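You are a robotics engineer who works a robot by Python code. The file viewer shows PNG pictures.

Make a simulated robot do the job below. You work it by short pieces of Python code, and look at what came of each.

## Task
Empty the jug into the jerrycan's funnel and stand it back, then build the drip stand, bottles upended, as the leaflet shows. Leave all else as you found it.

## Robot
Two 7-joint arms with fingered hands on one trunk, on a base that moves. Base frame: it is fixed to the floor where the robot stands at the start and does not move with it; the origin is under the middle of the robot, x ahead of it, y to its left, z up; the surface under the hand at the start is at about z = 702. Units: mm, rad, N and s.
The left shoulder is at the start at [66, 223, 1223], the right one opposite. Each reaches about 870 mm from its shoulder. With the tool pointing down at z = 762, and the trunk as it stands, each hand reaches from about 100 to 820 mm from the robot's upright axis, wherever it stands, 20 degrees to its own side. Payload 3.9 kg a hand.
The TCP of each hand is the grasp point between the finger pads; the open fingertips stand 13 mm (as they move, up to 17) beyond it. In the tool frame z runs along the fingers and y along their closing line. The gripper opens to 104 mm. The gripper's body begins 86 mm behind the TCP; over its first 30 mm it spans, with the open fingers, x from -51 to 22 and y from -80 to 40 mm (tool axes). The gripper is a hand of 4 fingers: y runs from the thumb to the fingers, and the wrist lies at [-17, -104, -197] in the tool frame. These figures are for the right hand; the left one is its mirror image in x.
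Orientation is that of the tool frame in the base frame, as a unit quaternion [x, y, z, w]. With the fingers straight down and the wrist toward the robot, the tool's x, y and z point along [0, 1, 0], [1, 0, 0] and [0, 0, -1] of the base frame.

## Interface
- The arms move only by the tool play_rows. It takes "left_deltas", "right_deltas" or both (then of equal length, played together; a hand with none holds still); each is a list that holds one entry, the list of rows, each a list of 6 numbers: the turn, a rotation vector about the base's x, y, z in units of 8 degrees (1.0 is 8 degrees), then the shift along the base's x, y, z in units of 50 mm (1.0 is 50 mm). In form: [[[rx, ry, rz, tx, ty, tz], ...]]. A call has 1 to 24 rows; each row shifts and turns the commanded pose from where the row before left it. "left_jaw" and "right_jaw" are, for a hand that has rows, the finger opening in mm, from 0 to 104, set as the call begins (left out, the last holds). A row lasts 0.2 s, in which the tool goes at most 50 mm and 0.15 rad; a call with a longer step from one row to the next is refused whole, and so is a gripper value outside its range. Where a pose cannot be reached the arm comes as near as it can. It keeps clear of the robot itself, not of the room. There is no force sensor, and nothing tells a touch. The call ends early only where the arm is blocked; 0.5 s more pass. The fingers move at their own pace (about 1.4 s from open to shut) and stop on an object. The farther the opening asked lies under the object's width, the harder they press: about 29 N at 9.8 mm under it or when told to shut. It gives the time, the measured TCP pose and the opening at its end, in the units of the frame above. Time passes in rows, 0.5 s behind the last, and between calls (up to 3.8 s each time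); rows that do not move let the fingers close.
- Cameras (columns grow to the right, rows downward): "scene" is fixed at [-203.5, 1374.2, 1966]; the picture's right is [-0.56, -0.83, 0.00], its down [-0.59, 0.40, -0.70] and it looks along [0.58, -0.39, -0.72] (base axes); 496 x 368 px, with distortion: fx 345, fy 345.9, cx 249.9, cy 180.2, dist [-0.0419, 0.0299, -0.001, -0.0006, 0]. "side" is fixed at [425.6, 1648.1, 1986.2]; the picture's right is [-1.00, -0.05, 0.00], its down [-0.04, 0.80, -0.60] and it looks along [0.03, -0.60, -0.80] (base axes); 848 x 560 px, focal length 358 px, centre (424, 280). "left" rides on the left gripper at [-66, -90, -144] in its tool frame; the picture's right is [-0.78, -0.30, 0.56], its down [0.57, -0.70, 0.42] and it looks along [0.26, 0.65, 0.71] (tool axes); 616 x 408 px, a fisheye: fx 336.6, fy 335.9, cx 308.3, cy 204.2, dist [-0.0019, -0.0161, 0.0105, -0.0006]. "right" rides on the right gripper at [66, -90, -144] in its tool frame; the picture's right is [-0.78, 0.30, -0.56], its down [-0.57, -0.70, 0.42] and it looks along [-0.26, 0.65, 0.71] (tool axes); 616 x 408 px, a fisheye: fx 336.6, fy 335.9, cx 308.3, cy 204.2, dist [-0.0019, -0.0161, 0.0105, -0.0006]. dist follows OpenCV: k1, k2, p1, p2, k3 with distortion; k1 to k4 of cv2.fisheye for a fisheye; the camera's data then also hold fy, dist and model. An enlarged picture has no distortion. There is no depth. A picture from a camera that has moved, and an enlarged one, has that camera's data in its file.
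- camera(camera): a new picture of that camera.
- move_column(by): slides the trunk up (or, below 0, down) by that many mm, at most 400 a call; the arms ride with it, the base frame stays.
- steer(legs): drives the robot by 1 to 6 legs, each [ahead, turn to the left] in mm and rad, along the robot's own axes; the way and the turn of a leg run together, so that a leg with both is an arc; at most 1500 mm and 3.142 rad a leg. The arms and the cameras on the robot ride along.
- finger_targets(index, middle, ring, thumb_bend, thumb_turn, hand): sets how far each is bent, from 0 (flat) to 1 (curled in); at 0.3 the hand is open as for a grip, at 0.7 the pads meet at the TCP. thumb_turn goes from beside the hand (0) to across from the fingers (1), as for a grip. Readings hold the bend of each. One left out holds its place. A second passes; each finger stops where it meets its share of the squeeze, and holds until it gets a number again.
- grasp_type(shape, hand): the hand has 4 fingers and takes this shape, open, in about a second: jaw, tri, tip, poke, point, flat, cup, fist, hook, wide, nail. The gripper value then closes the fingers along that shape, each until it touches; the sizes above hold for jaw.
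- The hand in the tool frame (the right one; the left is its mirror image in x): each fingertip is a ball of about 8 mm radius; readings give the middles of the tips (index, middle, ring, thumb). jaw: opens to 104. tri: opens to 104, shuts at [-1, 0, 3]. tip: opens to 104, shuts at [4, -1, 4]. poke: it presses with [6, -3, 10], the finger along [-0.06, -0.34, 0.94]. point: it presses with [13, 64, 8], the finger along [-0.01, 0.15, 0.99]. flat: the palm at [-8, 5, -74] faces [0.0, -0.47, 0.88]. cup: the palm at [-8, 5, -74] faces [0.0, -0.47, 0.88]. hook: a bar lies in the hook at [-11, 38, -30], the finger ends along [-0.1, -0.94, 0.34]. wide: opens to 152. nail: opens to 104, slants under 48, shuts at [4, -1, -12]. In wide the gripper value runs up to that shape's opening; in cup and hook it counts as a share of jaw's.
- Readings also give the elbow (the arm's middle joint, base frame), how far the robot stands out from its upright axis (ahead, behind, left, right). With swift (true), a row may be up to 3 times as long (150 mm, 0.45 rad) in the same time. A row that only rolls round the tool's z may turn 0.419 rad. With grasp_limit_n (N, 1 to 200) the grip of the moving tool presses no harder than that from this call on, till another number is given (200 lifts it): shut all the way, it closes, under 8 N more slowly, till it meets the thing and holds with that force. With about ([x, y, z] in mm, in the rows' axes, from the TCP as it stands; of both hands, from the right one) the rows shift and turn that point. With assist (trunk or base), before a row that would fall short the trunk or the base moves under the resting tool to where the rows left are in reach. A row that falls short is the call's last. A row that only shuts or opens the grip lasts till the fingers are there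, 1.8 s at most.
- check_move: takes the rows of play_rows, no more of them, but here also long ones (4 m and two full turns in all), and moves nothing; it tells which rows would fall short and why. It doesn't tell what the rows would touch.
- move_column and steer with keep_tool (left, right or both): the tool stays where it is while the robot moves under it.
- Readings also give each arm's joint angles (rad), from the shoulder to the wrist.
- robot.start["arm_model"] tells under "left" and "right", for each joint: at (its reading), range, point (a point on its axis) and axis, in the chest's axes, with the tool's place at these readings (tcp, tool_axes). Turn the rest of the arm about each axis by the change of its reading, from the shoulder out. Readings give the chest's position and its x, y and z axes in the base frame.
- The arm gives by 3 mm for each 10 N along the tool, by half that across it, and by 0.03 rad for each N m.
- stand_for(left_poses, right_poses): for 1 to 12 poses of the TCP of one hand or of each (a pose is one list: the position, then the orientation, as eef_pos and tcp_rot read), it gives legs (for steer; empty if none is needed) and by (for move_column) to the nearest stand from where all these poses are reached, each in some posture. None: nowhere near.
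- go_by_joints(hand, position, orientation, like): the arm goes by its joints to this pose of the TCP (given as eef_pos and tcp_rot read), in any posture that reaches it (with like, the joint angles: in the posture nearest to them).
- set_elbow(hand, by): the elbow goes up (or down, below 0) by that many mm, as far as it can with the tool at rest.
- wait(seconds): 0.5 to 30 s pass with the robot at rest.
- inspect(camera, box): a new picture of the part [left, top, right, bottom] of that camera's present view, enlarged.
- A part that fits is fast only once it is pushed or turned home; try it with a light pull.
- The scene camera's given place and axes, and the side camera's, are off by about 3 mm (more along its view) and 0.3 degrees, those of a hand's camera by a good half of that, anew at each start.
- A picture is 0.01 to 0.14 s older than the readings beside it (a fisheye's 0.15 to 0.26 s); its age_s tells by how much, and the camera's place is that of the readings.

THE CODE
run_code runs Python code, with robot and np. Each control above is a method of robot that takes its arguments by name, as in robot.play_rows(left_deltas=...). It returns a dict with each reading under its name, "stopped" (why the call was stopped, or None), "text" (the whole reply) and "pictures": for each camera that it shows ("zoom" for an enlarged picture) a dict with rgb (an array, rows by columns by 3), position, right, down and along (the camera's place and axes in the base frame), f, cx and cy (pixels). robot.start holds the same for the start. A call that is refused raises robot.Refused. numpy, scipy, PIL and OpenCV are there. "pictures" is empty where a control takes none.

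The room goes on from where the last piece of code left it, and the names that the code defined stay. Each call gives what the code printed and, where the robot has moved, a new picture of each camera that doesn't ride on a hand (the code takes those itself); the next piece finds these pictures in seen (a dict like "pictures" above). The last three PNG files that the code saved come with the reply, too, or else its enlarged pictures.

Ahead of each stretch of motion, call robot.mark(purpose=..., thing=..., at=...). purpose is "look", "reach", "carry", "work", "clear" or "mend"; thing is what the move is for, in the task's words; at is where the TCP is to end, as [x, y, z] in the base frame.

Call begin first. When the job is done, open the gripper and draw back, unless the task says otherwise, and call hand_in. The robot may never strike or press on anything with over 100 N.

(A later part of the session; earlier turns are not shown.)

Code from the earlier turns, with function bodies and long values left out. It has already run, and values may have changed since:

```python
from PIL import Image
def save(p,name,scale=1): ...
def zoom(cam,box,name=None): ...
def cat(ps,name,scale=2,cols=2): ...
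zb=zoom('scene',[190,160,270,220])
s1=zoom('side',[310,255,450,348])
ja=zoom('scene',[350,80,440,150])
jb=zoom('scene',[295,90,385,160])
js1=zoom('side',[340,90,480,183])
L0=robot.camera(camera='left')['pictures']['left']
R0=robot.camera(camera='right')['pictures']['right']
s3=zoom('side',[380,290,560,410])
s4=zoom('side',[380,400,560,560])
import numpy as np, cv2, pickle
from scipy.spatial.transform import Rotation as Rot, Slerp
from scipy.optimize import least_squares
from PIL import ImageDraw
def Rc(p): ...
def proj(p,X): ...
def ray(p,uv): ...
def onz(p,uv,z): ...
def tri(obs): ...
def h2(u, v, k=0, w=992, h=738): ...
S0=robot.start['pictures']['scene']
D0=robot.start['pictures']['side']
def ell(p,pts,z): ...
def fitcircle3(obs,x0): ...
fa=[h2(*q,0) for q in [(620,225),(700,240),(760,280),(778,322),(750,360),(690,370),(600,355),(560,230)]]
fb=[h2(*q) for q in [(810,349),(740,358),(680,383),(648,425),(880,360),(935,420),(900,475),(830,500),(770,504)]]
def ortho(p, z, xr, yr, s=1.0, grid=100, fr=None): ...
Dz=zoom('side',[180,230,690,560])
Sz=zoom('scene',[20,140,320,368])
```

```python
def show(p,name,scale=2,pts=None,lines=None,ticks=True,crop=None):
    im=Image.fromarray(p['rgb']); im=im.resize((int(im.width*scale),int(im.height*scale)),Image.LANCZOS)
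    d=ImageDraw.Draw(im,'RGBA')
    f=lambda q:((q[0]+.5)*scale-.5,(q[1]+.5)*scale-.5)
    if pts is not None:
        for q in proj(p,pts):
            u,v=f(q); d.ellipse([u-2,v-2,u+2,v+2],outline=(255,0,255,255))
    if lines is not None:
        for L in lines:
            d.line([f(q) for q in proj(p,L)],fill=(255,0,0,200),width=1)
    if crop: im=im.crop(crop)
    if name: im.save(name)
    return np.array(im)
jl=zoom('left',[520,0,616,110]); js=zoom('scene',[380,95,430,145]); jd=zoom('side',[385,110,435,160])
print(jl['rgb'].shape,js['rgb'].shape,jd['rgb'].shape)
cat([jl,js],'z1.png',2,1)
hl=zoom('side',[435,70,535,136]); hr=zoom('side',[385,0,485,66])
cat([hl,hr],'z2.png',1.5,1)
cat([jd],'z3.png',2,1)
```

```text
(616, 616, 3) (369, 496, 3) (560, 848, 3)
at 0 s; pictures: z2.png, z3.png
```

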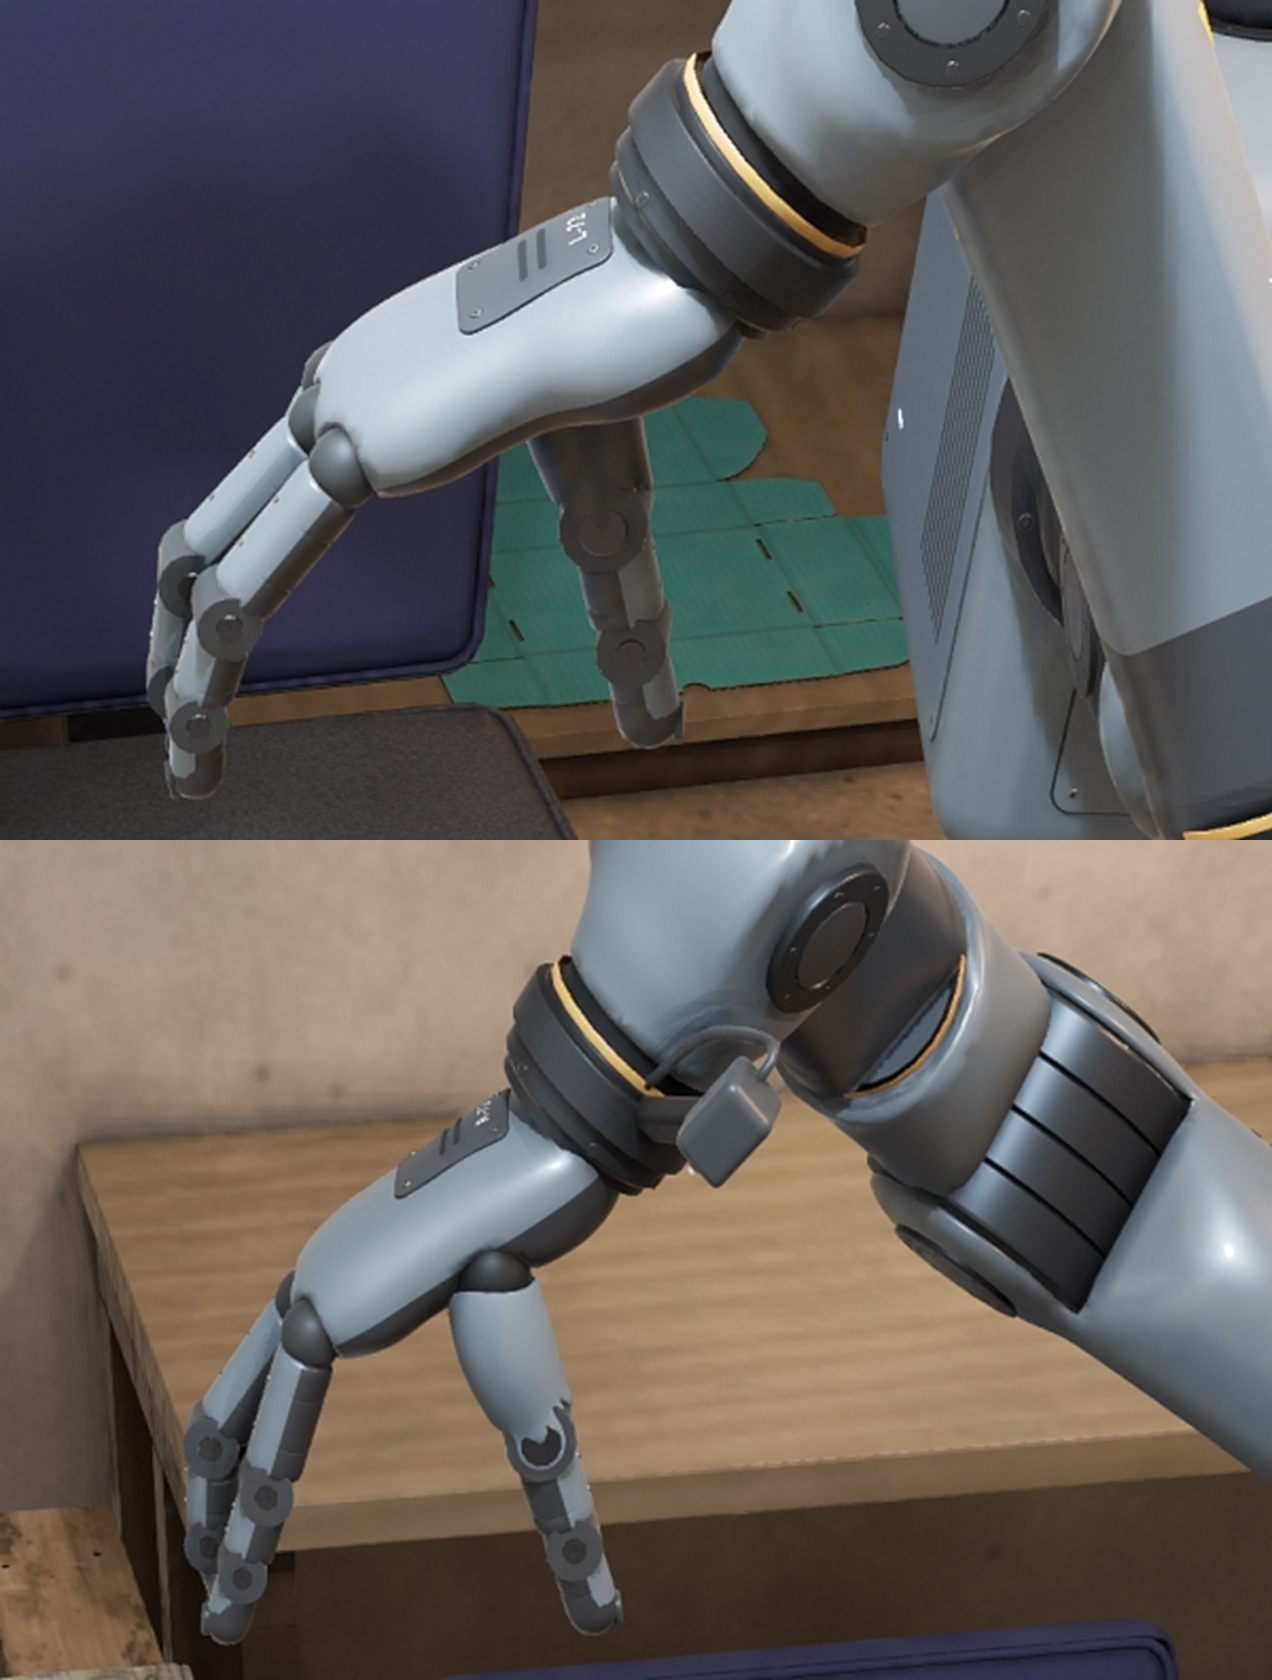

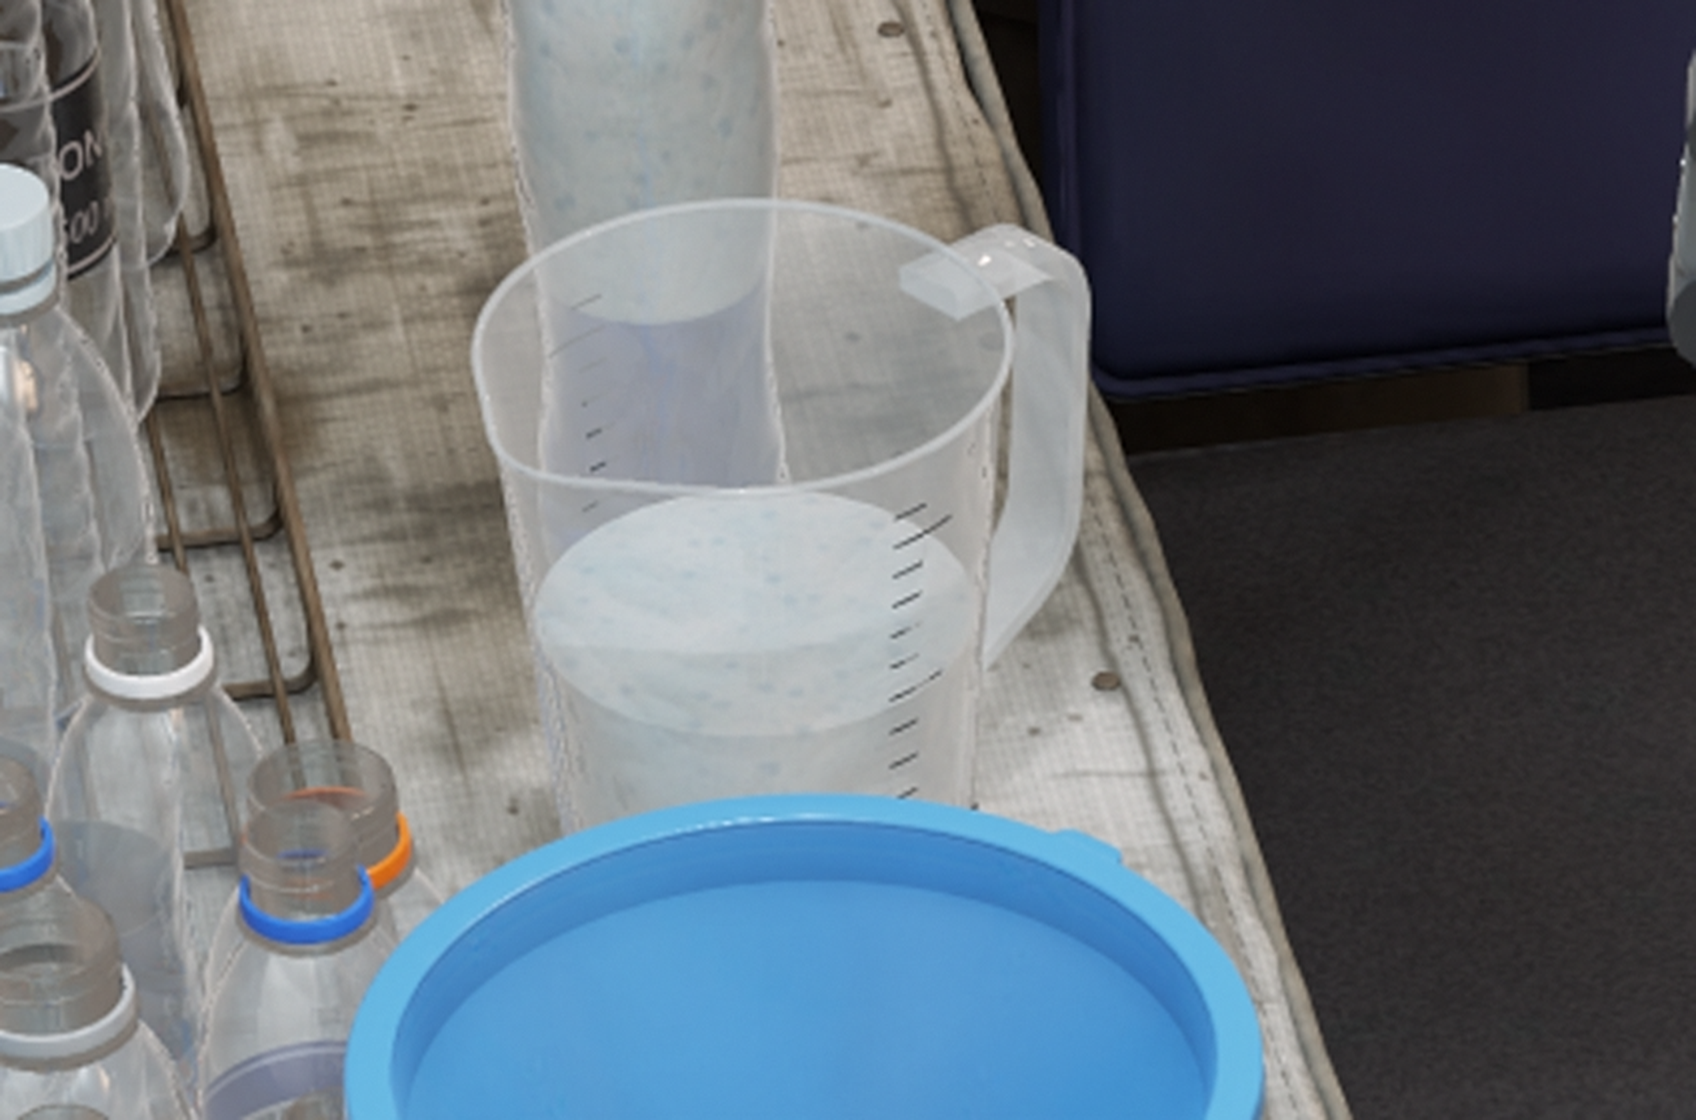

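```python
cat([jl],'z1.png',2,1); cat([js],'z2.png',3,1)
jr=zoom('right',[230,330,370,408]); cat([jr],'z3.png',2,1); print(jr['rgb'].shape)
```

```text
(616, 616, 3)
at 0 s; pictures: z1.png, z2.png, z3.png
```

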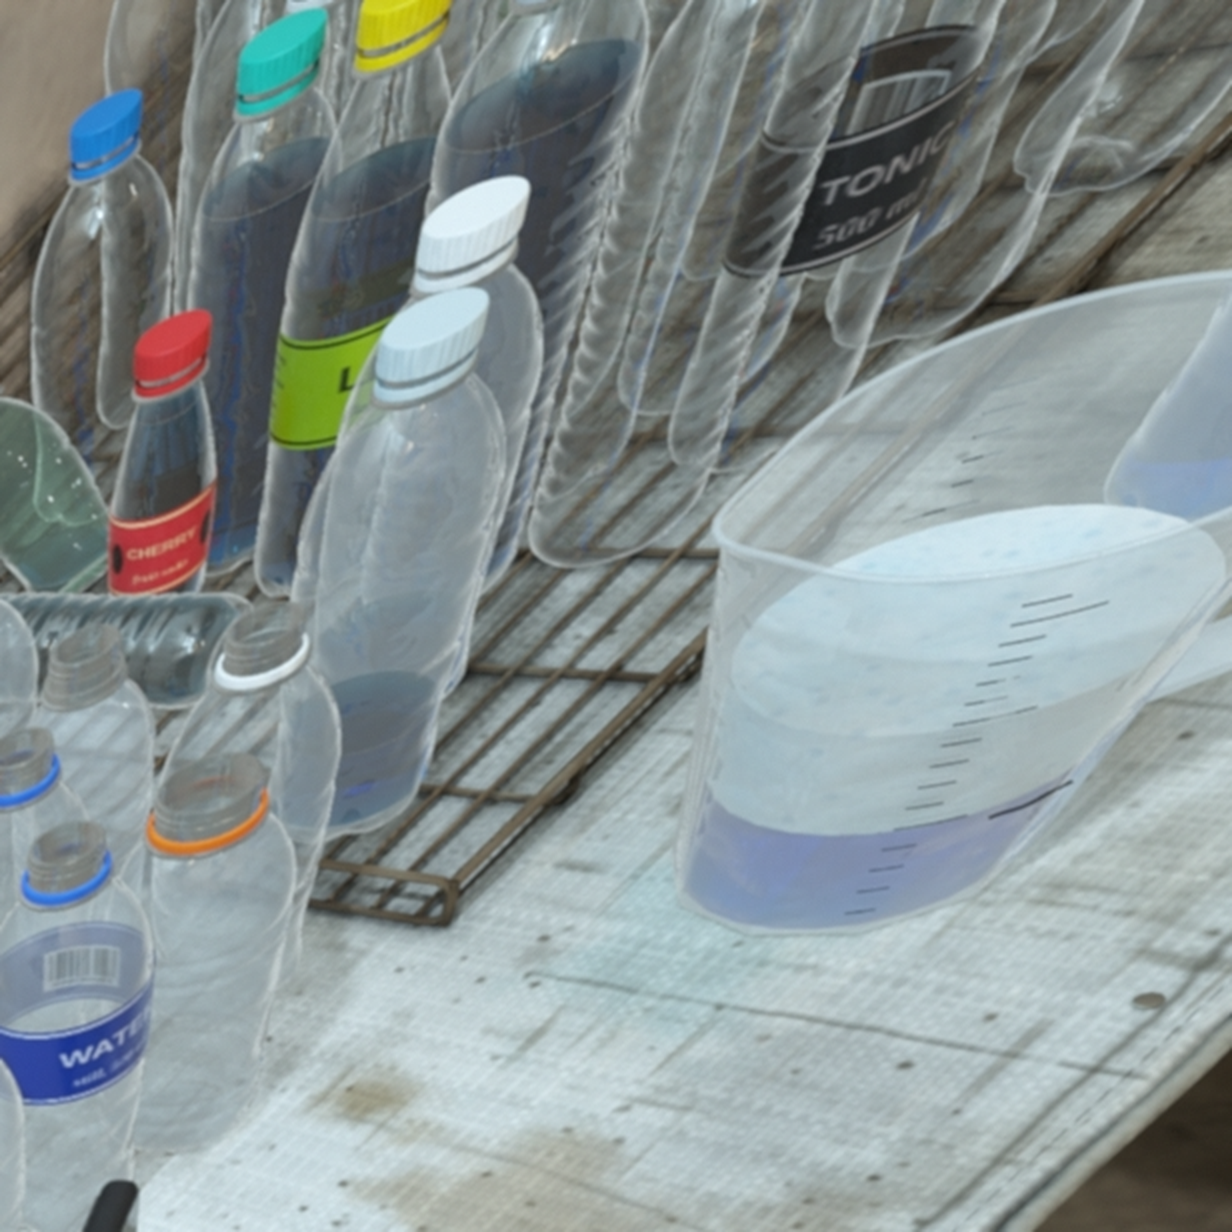

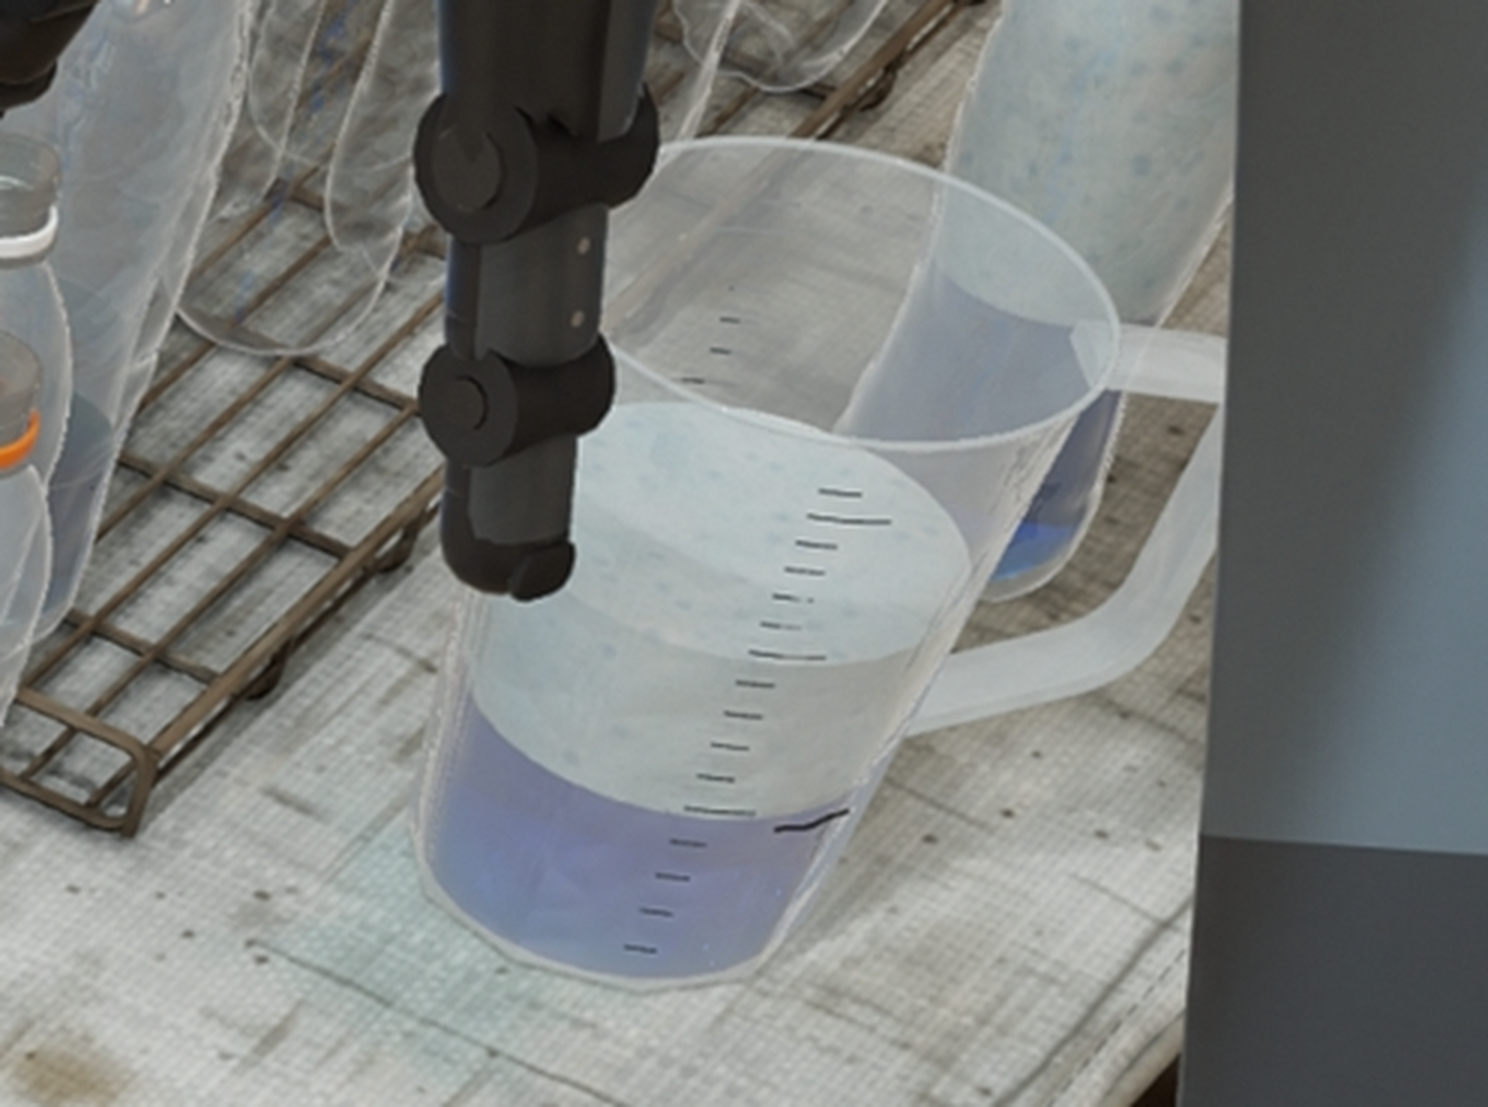

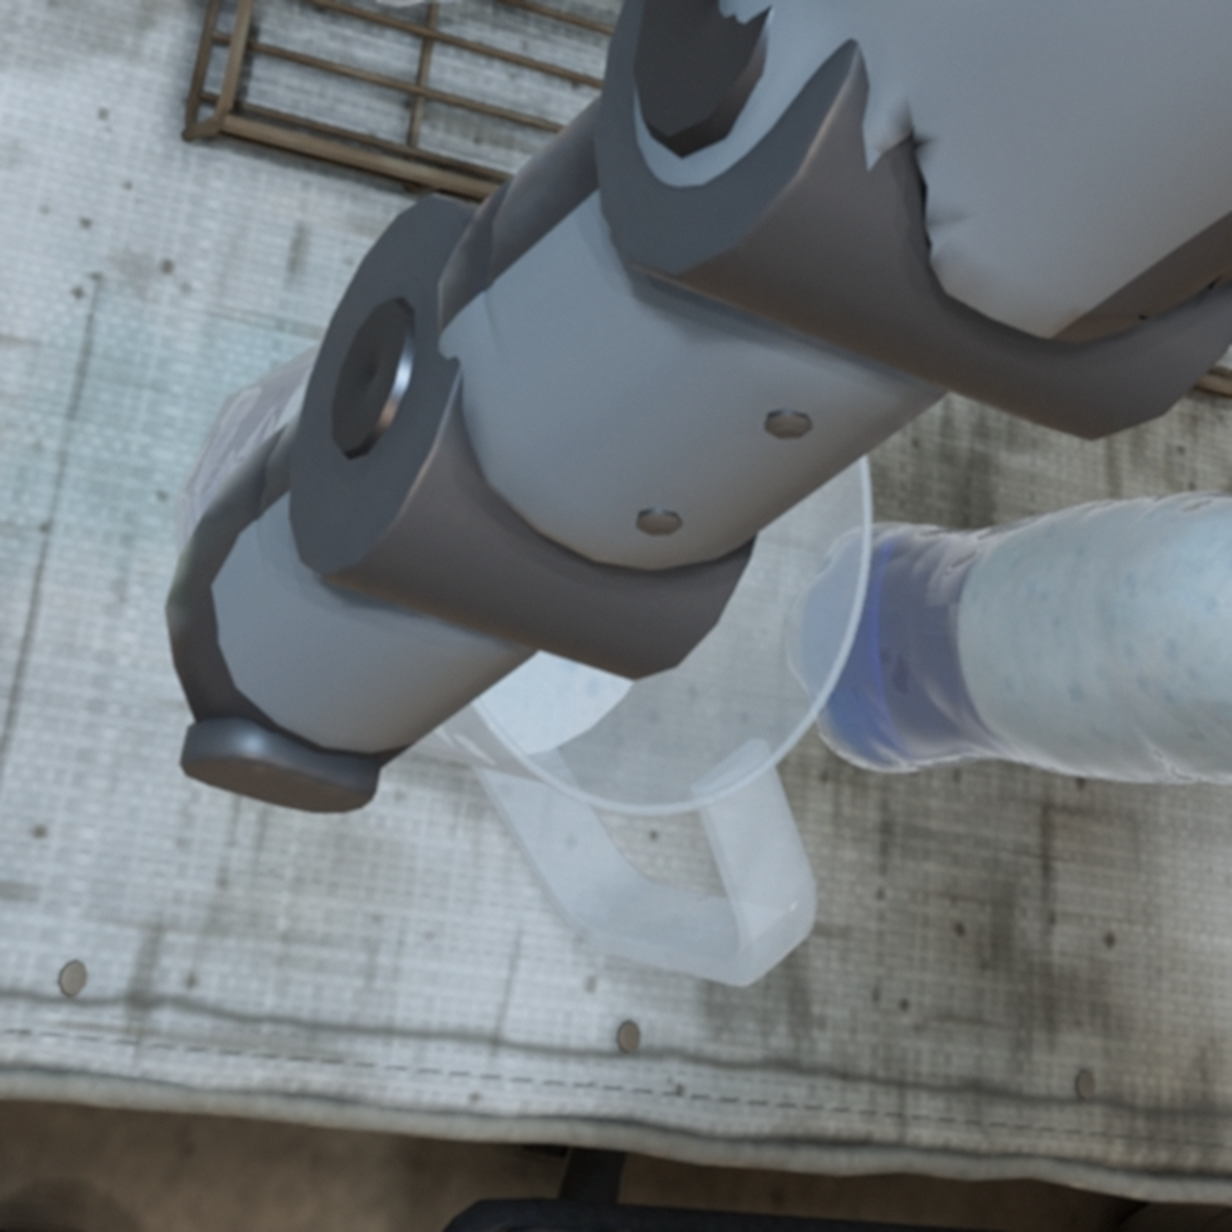

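```python
def pose(r,h): return np.array(r[h+'_eef_pos'],float),Rot.from_quat(r[h+'_tcp_rot']).as_matrix()
SH={}   # shots: id -> dict(cam, pics, tcp)
def inside(p,uv,m=2):
    H,W=p['rgb'].shape[:2]; return (uv[:,0]>m)&(uv[:,0]<W-1-m)&(uv[:,1]>m)&(uv[:,1]<H-1-m)
def shot(cam,boxes=None,step=None,name=None):
    r=robot.camera(camera=cam); p=r['pictures'][cam]; H,W=p['rgb'].shape[:2]
    if boxes is None:
        if cam in('left','right'): boxes=[[x,y,min(x+160,W),min(y+160,H)] for x in (0,152,304,456) for y in (0,124,248)]
    pics=[zoom(cam,b) for b in boxes]
    sid=name or f'{cam}{len(SH)}'
    for q in pics+[p]: q['sid']=sid;q['cam']=cam
    SH[sid]=dict(cam=cam,full=p,pics=pics,tcp=pose(r,cam) if cam in('left','right') and (cam+'_eef_pos') in r else None,r={k:v for k,v in r.items() if k!='pictures'})
    return sid
def sample(pics,P):
    out=np.zeros((len(P),3),np.uint8);best=np.full(len(P),-1.)
    for p in pics:
        uv=proj(p,P);H,W=p['rgb'].shape[:2]
        m=np.minimum(np.minimum(uv[:,0],W-1-uv[:,0]),np.minimum(uv[:,1],H-1-uv[:,1]))
        m[((P-p['position'])@Rc(p))[:,2]<=0]=-5
        m=np.where(m>0,np.minimum(m,20)*p['f']+m*1e-3,-5)
        k=np.where(m>best)[0]
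        if len(k)==0: continue
        n=len(k);pad=(-n)%1000
        u=np.r_[uv[k,0],np.zeros(pad)].astype(np.float32).reshape(-1,1000);v=np.r_[uv[k,1],np.zeros(pad)].astype(np.float32).reshape(-1,1000)
        out[k]=cv2.remap(p['rgb'],u,v,cv2.INTER_CUBIC).reshape(-1,3)[:n];best[k]=m[k]
    return out,best>0
boxesS=[[x,y,x+100,y+74] for x in range(10,400,95) for y in (80,150,220,290)]
boxesD=[[x,y,x+150,y+99] for x in (300,430) for y in (90,185,280,375,460)]
shot('scene',boxesS,name='S0');shot('side',boxesD,name='D0');shot('left',name='L0');shot('right',name='R0')
print(SH['L0']['r'].keys()); print(SH['L0']['tcp'])
for q in SH['L0']['pics'][:4]: print(q['position'],q['along'],q['f'],q['cx'],q['cy'])
print(SH['L0']['full']['position'],L0['position'])
```

```text
dict_keys(['stopped', 'text', 'taken'])
None
[ 250.7  435.  1472.4] [ 0.65  0.26 -0.71] 514.3 860.0 629.8
[ 250.7  435.  1472.4] [ 0.65  0.26 -0.71] 690.8 941.7 308.6
[ 250.7  435.  1472.4] [ 0.65  0.26 -0.71] 514.9 860.4 -13.4
[ 250.7  435.  1472.4] [ 0.65  0.26 -0.71] 968.3 585.7 743.9
[ 250.7  435.  1472.4] [ 250.7  435.  1472.4]
at 0 s; pictures: 091_zoom.png, 092_zoom.png, 093_zoom.png
```

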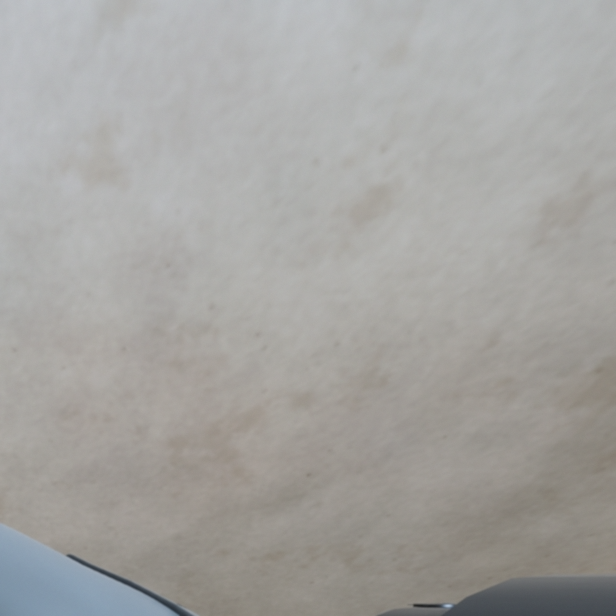

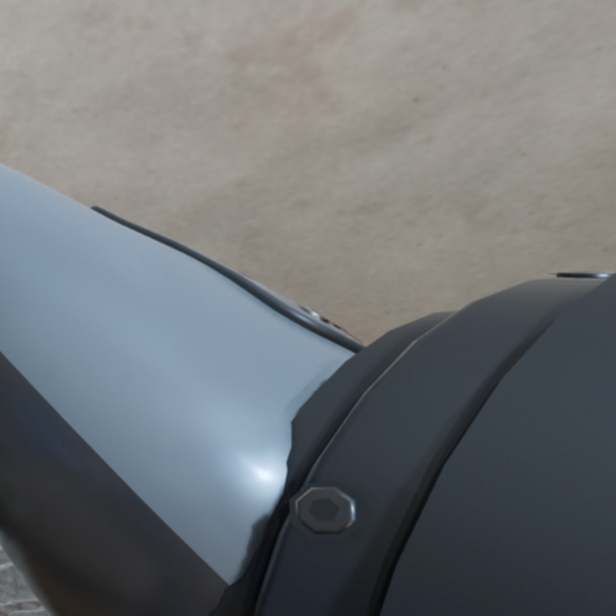

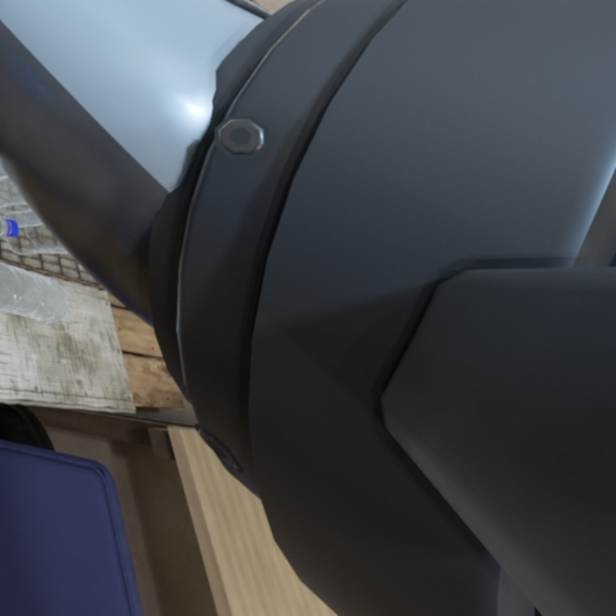

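```python
RD=robot.start
SH['L0']['tcp']=pose(RD,'left');SH['R0']['tcp']=pose(RD,'right')
TH=np.radians(13.2)
RT=Rot.from_euler('z',TH).as_matrix()   # bench axes: a = toward wall, b = along bench to the left
def B2W(P): return np.array(P,float)@RT.T
def W2B(P): return np.array(P,float)@RT
def orthoS(sid,z,ar,br,s=1.0,cor=True):
    As=ar[1]-np.arange(int((ar[1]-ar[0])*s))/s;Bs=br[1]-np.arange(int((br[1]-br[0])*s))/s
    A,B=np.meshgrid(As,Bs,indexing='ij')
    P=B2W(np.stack([A.ravel(),B.ravel(),np.full(A.size,z)],1))
    pics=[C(p) if cor else p for p in SH[sid]['pics']]
    im,ok=sample(pics,P)
    return im.reshape(A.shape+(3,)),ok.reshape(A.shape)
COR={}  # sid -> (rotvec in base axes, shift)
def C(p):
    if p.get('corrected'): return p
    sid=p.get('sid')
    if sid not in COR: return p
    w,t=COR[sid];R=Rot.from_rotvec(w).as_matrix();q=dict(p)
    q['position']=p['position']+t
    for k in('right','down','along'): q[k]=R@p[k]
    q['corrected']=True
    return q
def gridim(im,ar,br,s,grid=100):
    im=Image.fromarray(im);d=ImageDraw.Draw(im,'RGBA')
    for x in np.arange(np.ceil(ar[0]/grid)*grid,ar[1],grid):
        v=(ar[1]-x)*s;d.line([(0,v),(im.width,v)],fill=(255,255,0,70));d.text((2,v),str(int(x)),fill=(255,0,255,255))
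    for y in np.arange(np.ceil(br[0]/grid)*grid,br[1],grid):
        u=(br[1]-y)*s;d.line([(u,0),(u,im.height)],fill=(255,255,0,70));d.text((u+2,2),str(int(y)),fill=(255,0,255,255))
    return np.array(im)
ar=(400,1150);br=(-700,1600)
O={k:orthoS(k,702,ar,br,0.8) for k in('S0','D0','L0','R0')}
cat([gridim(O[k][0],ar,br,.8) for k in('S0','D0')],'z1.png',1,1)
cat([gridim(O[k][0],ar,br,.8) for k in('L0','R0')],'z2.png',1,1)
```

```text
at 0 s; pictures: z1.png, z2.png
```

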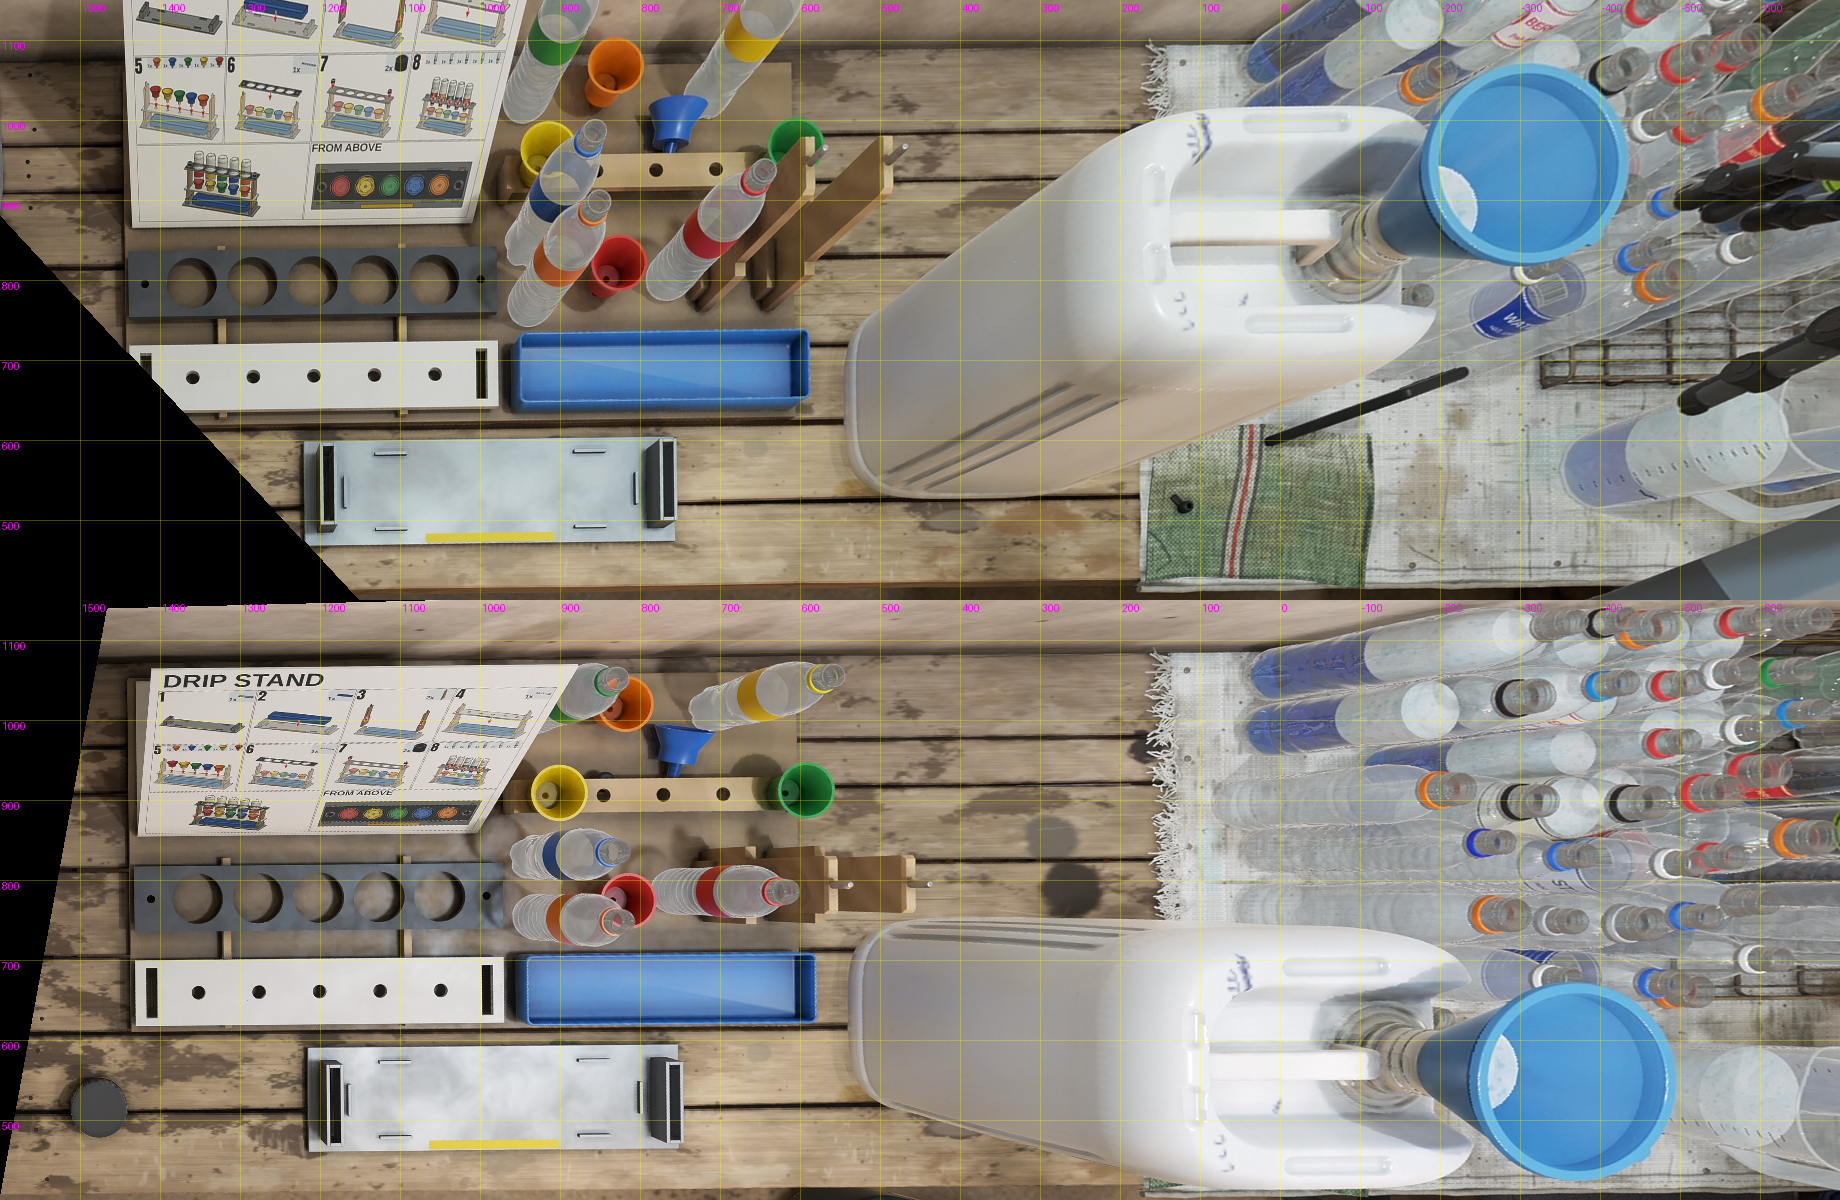

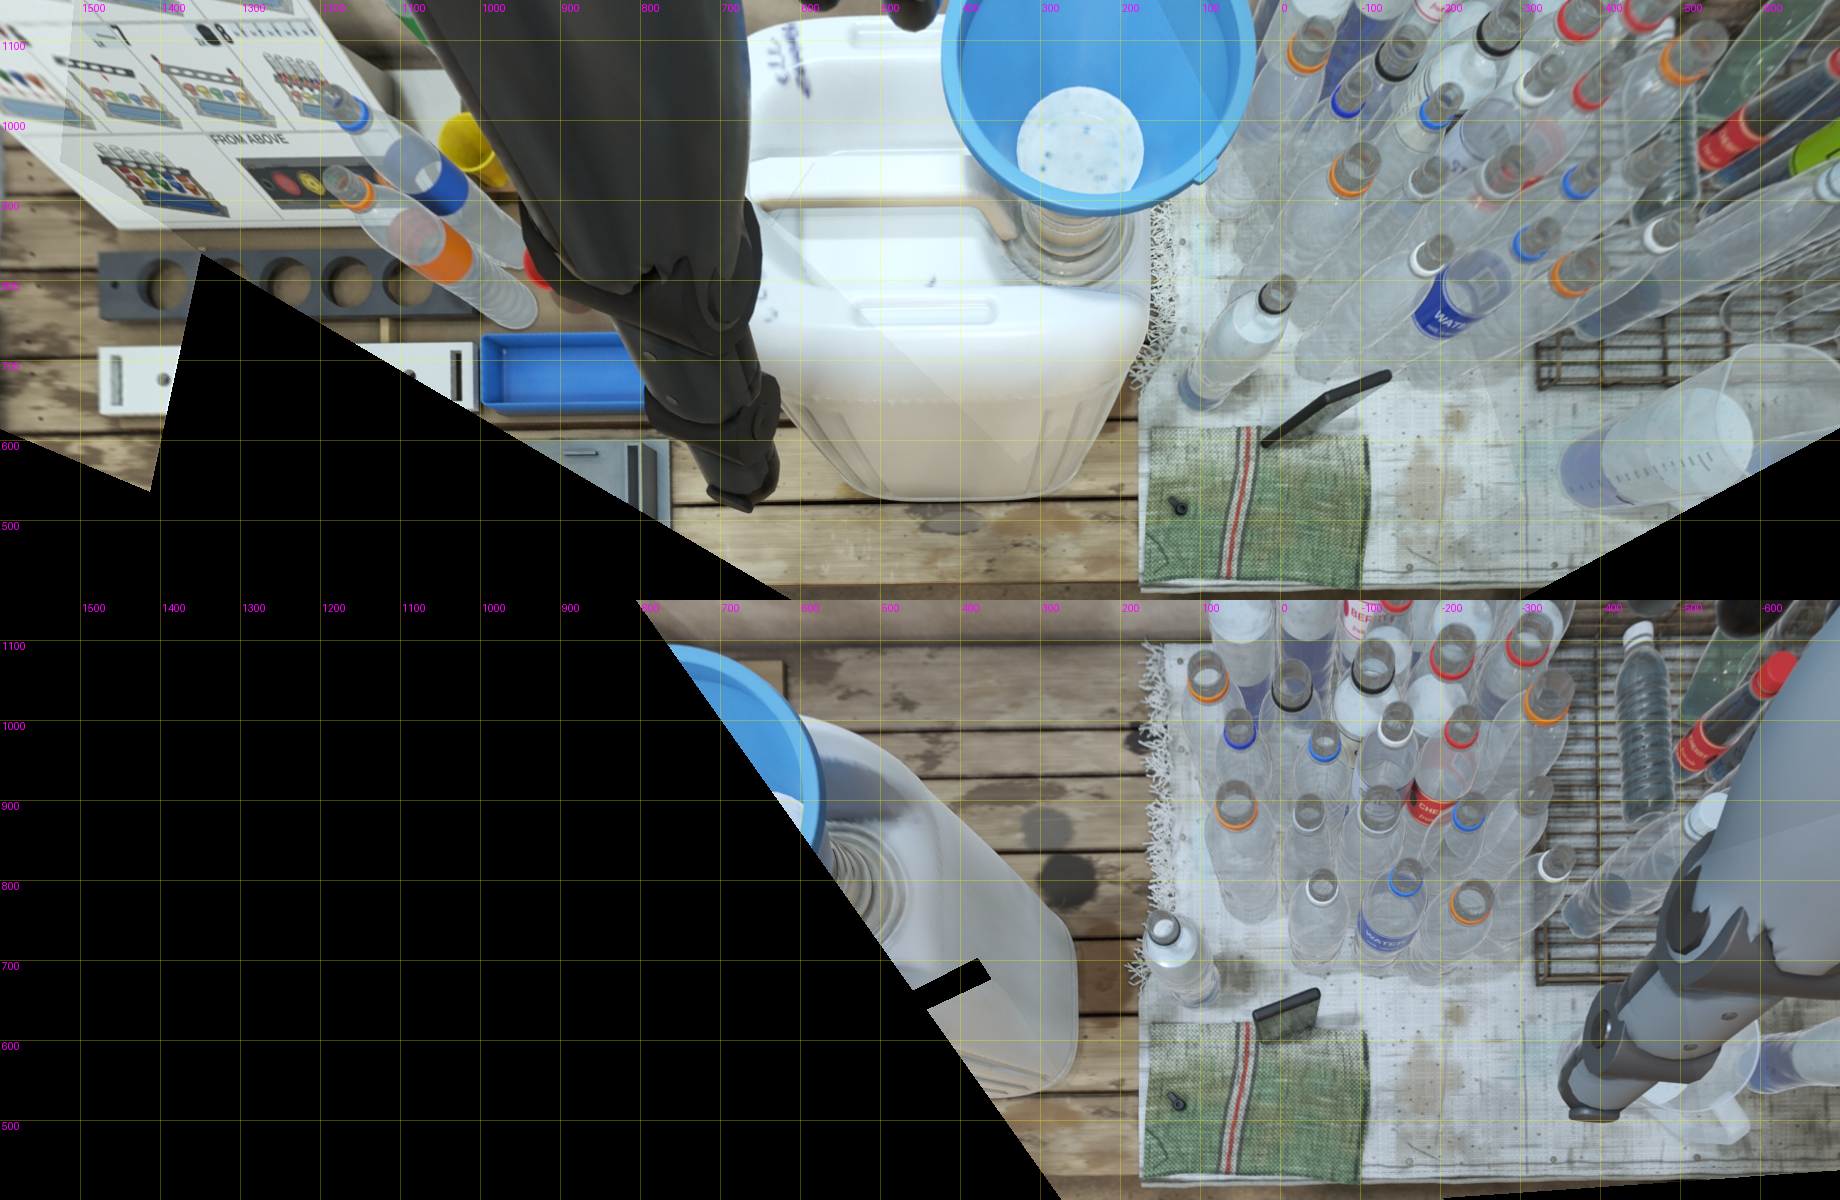

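```python
def prep(im,s):
    g=cv2.cvtColor(im,cv2.COLOR_RGB2GRAY).astype(np.float32);g=np.log(g+12)
    return cv2.GaussianBlur(g,(0,0),1.2*s)-cv2.GaussianBlur(g,(0,0),7*s)
def uncor(sid,X):   # direction (nominal camera axes) toward X as the corrected camera sees it
    p=C(SH[sid]['full']);d=(X-p['position'])@Rc(p);return d/np.linalg.norm(d)
def match(s1,s2,z,ar,br,s=1.0,half=18,srch=16,stepmm=22,thr=0.8):
    a,oa=orthoS(s1,z,ar,br,s);b,ob=orthoS(s2,z,ar,br,s)
    A=prep(a,s);Bm=prep(b,s);h=int(half*s);sr=int(srch*s);out=[]
    gx=cv2.Sobel(A,cv2.CV_32F,1,0);gy=cv2.Sobel(A,cv2.CV_32F,0,1)
    for v in range(h+sr,A.shape[0]-h-sr-1,int(stepmm*s)):
        for u in range(h+sr,A.shape[1]-h-sr-1,int(stepmm*s)):
            sl=np.s_[v-h:v+h+1,u-h:u+h+1];sl2=np.s_[v-h-sr:v+h+sr+1,u-h-sr:u+h+sr+1]
            if not oa[sl].all() or not ob[sl2].all(): continue
            X,Y=gx[sl],gy[sl];ev=np.linalg.eigvalsh([[np.mean(X*X),np.mean(X*Y)],[np.mean(X*Y),np.mean(Y*Y)]])
            if ev[0]<0.18*ev[1] or A[sl].std()<0.008: continue
            m=cv2.matchTemplate(Bm[sl2],A[sl],cv2.TM_CCOEFF_NORMED);i,j=np.unravel_index(m.argmax(),m.shape)
            if m[i,j]<thr or min(i,j)==0 or max(i,j)==2*sr: continue
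            g=np.array([m[i+1,j]-m[i-1,j],m[i,j+1]-m[i,j-1]])/2
            hxy=(m[i+1,j+1]-m[i+1,j-1]-m[i-1,j+1]+m[i-1,j-1])/4
            Hh=np.array([[m[i+1,j]+m[i-1,j]-2*m[i,j],hxy],[hxy,m[i,j+1]+m[i,j-1]-2*m[i,j]]])
            dd=-np.linalg.solve(Hh,g)
            if np.abs(dd).max()>1: continue
            P1=B2W([ar[1]-v/s,br[1]-u/s,z]);P2=B2W([ar[1]-(v+i-sr+dd[0])/s,br[1]-(u+j-sr+dd[1])/s,z])
            out.append((s1,uncor(s1,P1),s2,uncor(s2,P2),P1,m[i,j]))
    return out
import itertools
M0=[]
for s1,s2 in itertools.combinations(['S0','D0','L0','R0'],2):
    m=match(s1,s2,702,(410,1090),(-700,1600));M0+=m;print(s1,s2,len(m))
def tri2(o1,d1,o2,d2):
    n=np.cross(d1,d2);nn=np.linalg.norm(n,axis=1,keepdims=True);w=o2-o1
    t1=np.sum(np.cross(w,d2)*n,1,keepdims=True)/nn**2;t2=np.sum(np.cross(w,d1)*n,1,keepdims=True)/nn**2
    return (o1+t1*d1+o2+t2*d2)/2,np.sum(w*n,1)/nn[:,0],t1[:,0],t2[:,0]
def mtri(M):
    ps={s:C(SH[s]['full']) for s in set([m[0] for m in M]+[m[2] for m in M])};Rs={s:Rc(p) for s,p in ps.items()}
    o1=np.array([ps[m[0]]['position'] for m in M]);o2=np.array([ps[m[2]]['position'] for m in M])
    d1=np.array([Rs[m[0]]@m[1] for m in M]);d2=np.array([Rs[m[2]]@m[3] for m in M])
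    return tri2(o1,d1,o2,d2)
X,e,_,_=mtri(M0)
import matplotlib; matplotlib.use('Agg'); import matplotlib.pyplot as plt
def plotM(M,name='z1.png',zr=(695,712)):
    X,e,_,_=mtri(M);Xb=W2B(X)
    fig,ax=plt.subplots(2,1,figsize=(16,10))
    c=ax[0].scatter(-Xb[:,1],Xb[:,0],c=Xb[:,2],vmin=zr[0],vmax=zr[1],cmap='jet');plt.colorbar(c)
    c=ax[1].scatter(-Xb[:,1],Xb[:,0],c=e,cmap='jet',vmin=-3,vmax=3);plt.colorbar(c);plt.savefig(name);plt.close()
plotM(M0,zr=(690,730))
```

```text
S0 D0 103
S0 L0 200
S0 R0 175
D0 L0 34
D0 R0 46
L0 R0 203
Traceback (most recent call last):
  File "code12", line 41, in <module>
    import matplotlib; matplotlib.use('Agg'); import matplotlib.pyplot as plt
    ^^^^^^^^^^^^^^^^^
ModuleNotFoundError: No module named 'matplotlib'
at 0 s; pictures: none, as the robot has not moved
```

```python
def plotM(M,name='z1.png',zr=(695,712),ar=(400,1150),br=(-700,1600)):
    X,e,_,_=mtri(M);Xb=W2B(X);s=1800/(br[1]-br[0])
    im=Image.new('RGB',(1800,int((ar[1]-ar[0])*s)),'white');d=ImageDraw.Draw(im)
    for x in Xb:
        t=np.clip((x[2]-zr[0])/(zr[1]-zr[0]),0,1);c=cv2.applyColorMap(np.uint8([[t*255]]),cv2.COLORMAP_JET)[0,0][::-1]
        u,v=(br[1]-x[1])*s,(ar[1]-x[0])*s;d.ellipse([u-5,v-5,u+5,v+5],fill=tuple(int(k) for k in c))
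    Image.fromarray(gridim(np.array(im),ar,br,s)).save(name)
MOUNT={'left':np.zeros(6),'right':np.zeros(6)}
def setcor(sid,extra=np.zeros(6)):
    s=SH[sid];R=s['tcp'][1];m=MOUNT[s['cam']]
    w=R@m[:3]+extra[:3]; lever=s['full']['position']-s['tcp'][0]
    COR[sid]=(w,R@m[3:]+extra[3:]+np.cross(extra[:3],lever)*0)
FIX={'scene':np.zeros(6),'side':np.zeros(6)}
EX={}
def applyall():
    for sid,s in SH.items():
        if s['cam'] in FIX: COR[sid]=(FIX[s['cam']][:3],FIX[s['cam']][3:])
        else: setcor(sid,EX.get(sid,np.zeros(6)))
KNOWN=[]  # (sid, dir in camera axes, known point, sigma)
def BA(M,planes=None,sw=0.0015,st=0.6,verbose=True,freeze=False):
    ids=sorted(set([m[0] for m in M]+[m[2] for m in M]+[k[0] for k in KNOWN]));hs=[i for i in ids if SH[i]['cam'] not in FIX]
    sg=np.r_[np.tile([.004]*3+[3.5]*3,2),np.tile([.0025]*3+[1.8]*3,2),np.tile([sw]*3+[st]*3,len(hs))]
    i1=np.array([ids.index(m[0]) for m in M]);i2=np.array([ids.index(m[2]) for m in M])
    c1=np.array([m[1] for m in M]);c2=np.array([m[3] for m in M])
    pl=np.array([planes(m) if planes else -1 for m in M]);npl=pl.max()+1
    x00=np.r_[FIX['scene'],FIX['side'],MOUNT['left'],MOUNT['right'],np.concatenate([EX.get(h,np.zeros(6)) for h in hs]) if hs else []]/sg
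    def setx(x):
        y=x[:len(sg)]*sg
        FIX['scene']=y[:6];FIX['side']=y[6:12];MOUNT['left']=y[12:18];MOUNT['right']=y[18:24]
        for k,h in enumerate(hs): EX[h]=y[24+6*k:30+6*k]
        applyall()
    def rob(r): return np.sign(r)*np.sqrt(np.log1p(r*r))
    def f(x):
        setx(x);ps=[C(SH[i]['full']) for i in ids];Rs=np.array([Rc(p) for p in ps]);os_=np.array([p['position'] for p in ps])
        X,e,t1,t2=tri2(os_[i1],np.einsum('nij,nj->ni',Rs[i1],c1),os_[i2],np.einsum('nij,nj->ni',Rs[i2],c2))
        out=[rob(e/0.5)*0.6,x[:len(sg)]]
        for k in range(npl): out.append(rob((X[pl==k,2]-x[len(sg)+k])/1.0)*0.4)
        for sid,d,P,sig in KNOWN:
            j=ids.index(sid);dd=Rs[j]@d;out.append(np.cross(P-os_[j],dd)/sig)
        return np.concatenate(out)
    X,_,_,_=mtri(M)
    x0=np.r_[x00,[np.median(X[pl==k,2]) for k in range(npl)]]
    s=least_squares(f,x0);setx(s.x)
    X,e,_,_=mtri(M)
    if verbose:
        print('median |e|',np.median(abs(e)),'planes',s.x[len(sg):])
        for k,v in list(FIX.items())+list(MOUNT.items()): print(k,np.degrees(v[:3]),v[3:])
    return s
s=BA(M0)
plotM(M0,zr=(695,715))
X,e,_,_=mtri(M0);print(np.percentile(X[:,2],[10,25,50,75,90]))
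```

```text
median |e| 0.0683585728267621 planes []
scene [0.07 0.04 0.1 ] [ 0.32 -2.85 -0.92]
side [ 0.14 -0.02  0.22] [1.92 2.81 0.91]
left [-0.04 -0.01 -0.02] [0.35 1.77 1.11]
right [ 0.04 -0.04  0.02] [-0.34 -2.37 -1.1 ]
[700.02 700.97 701.83 702.93 703.65]
at 0 s; pictures: z1.png
```

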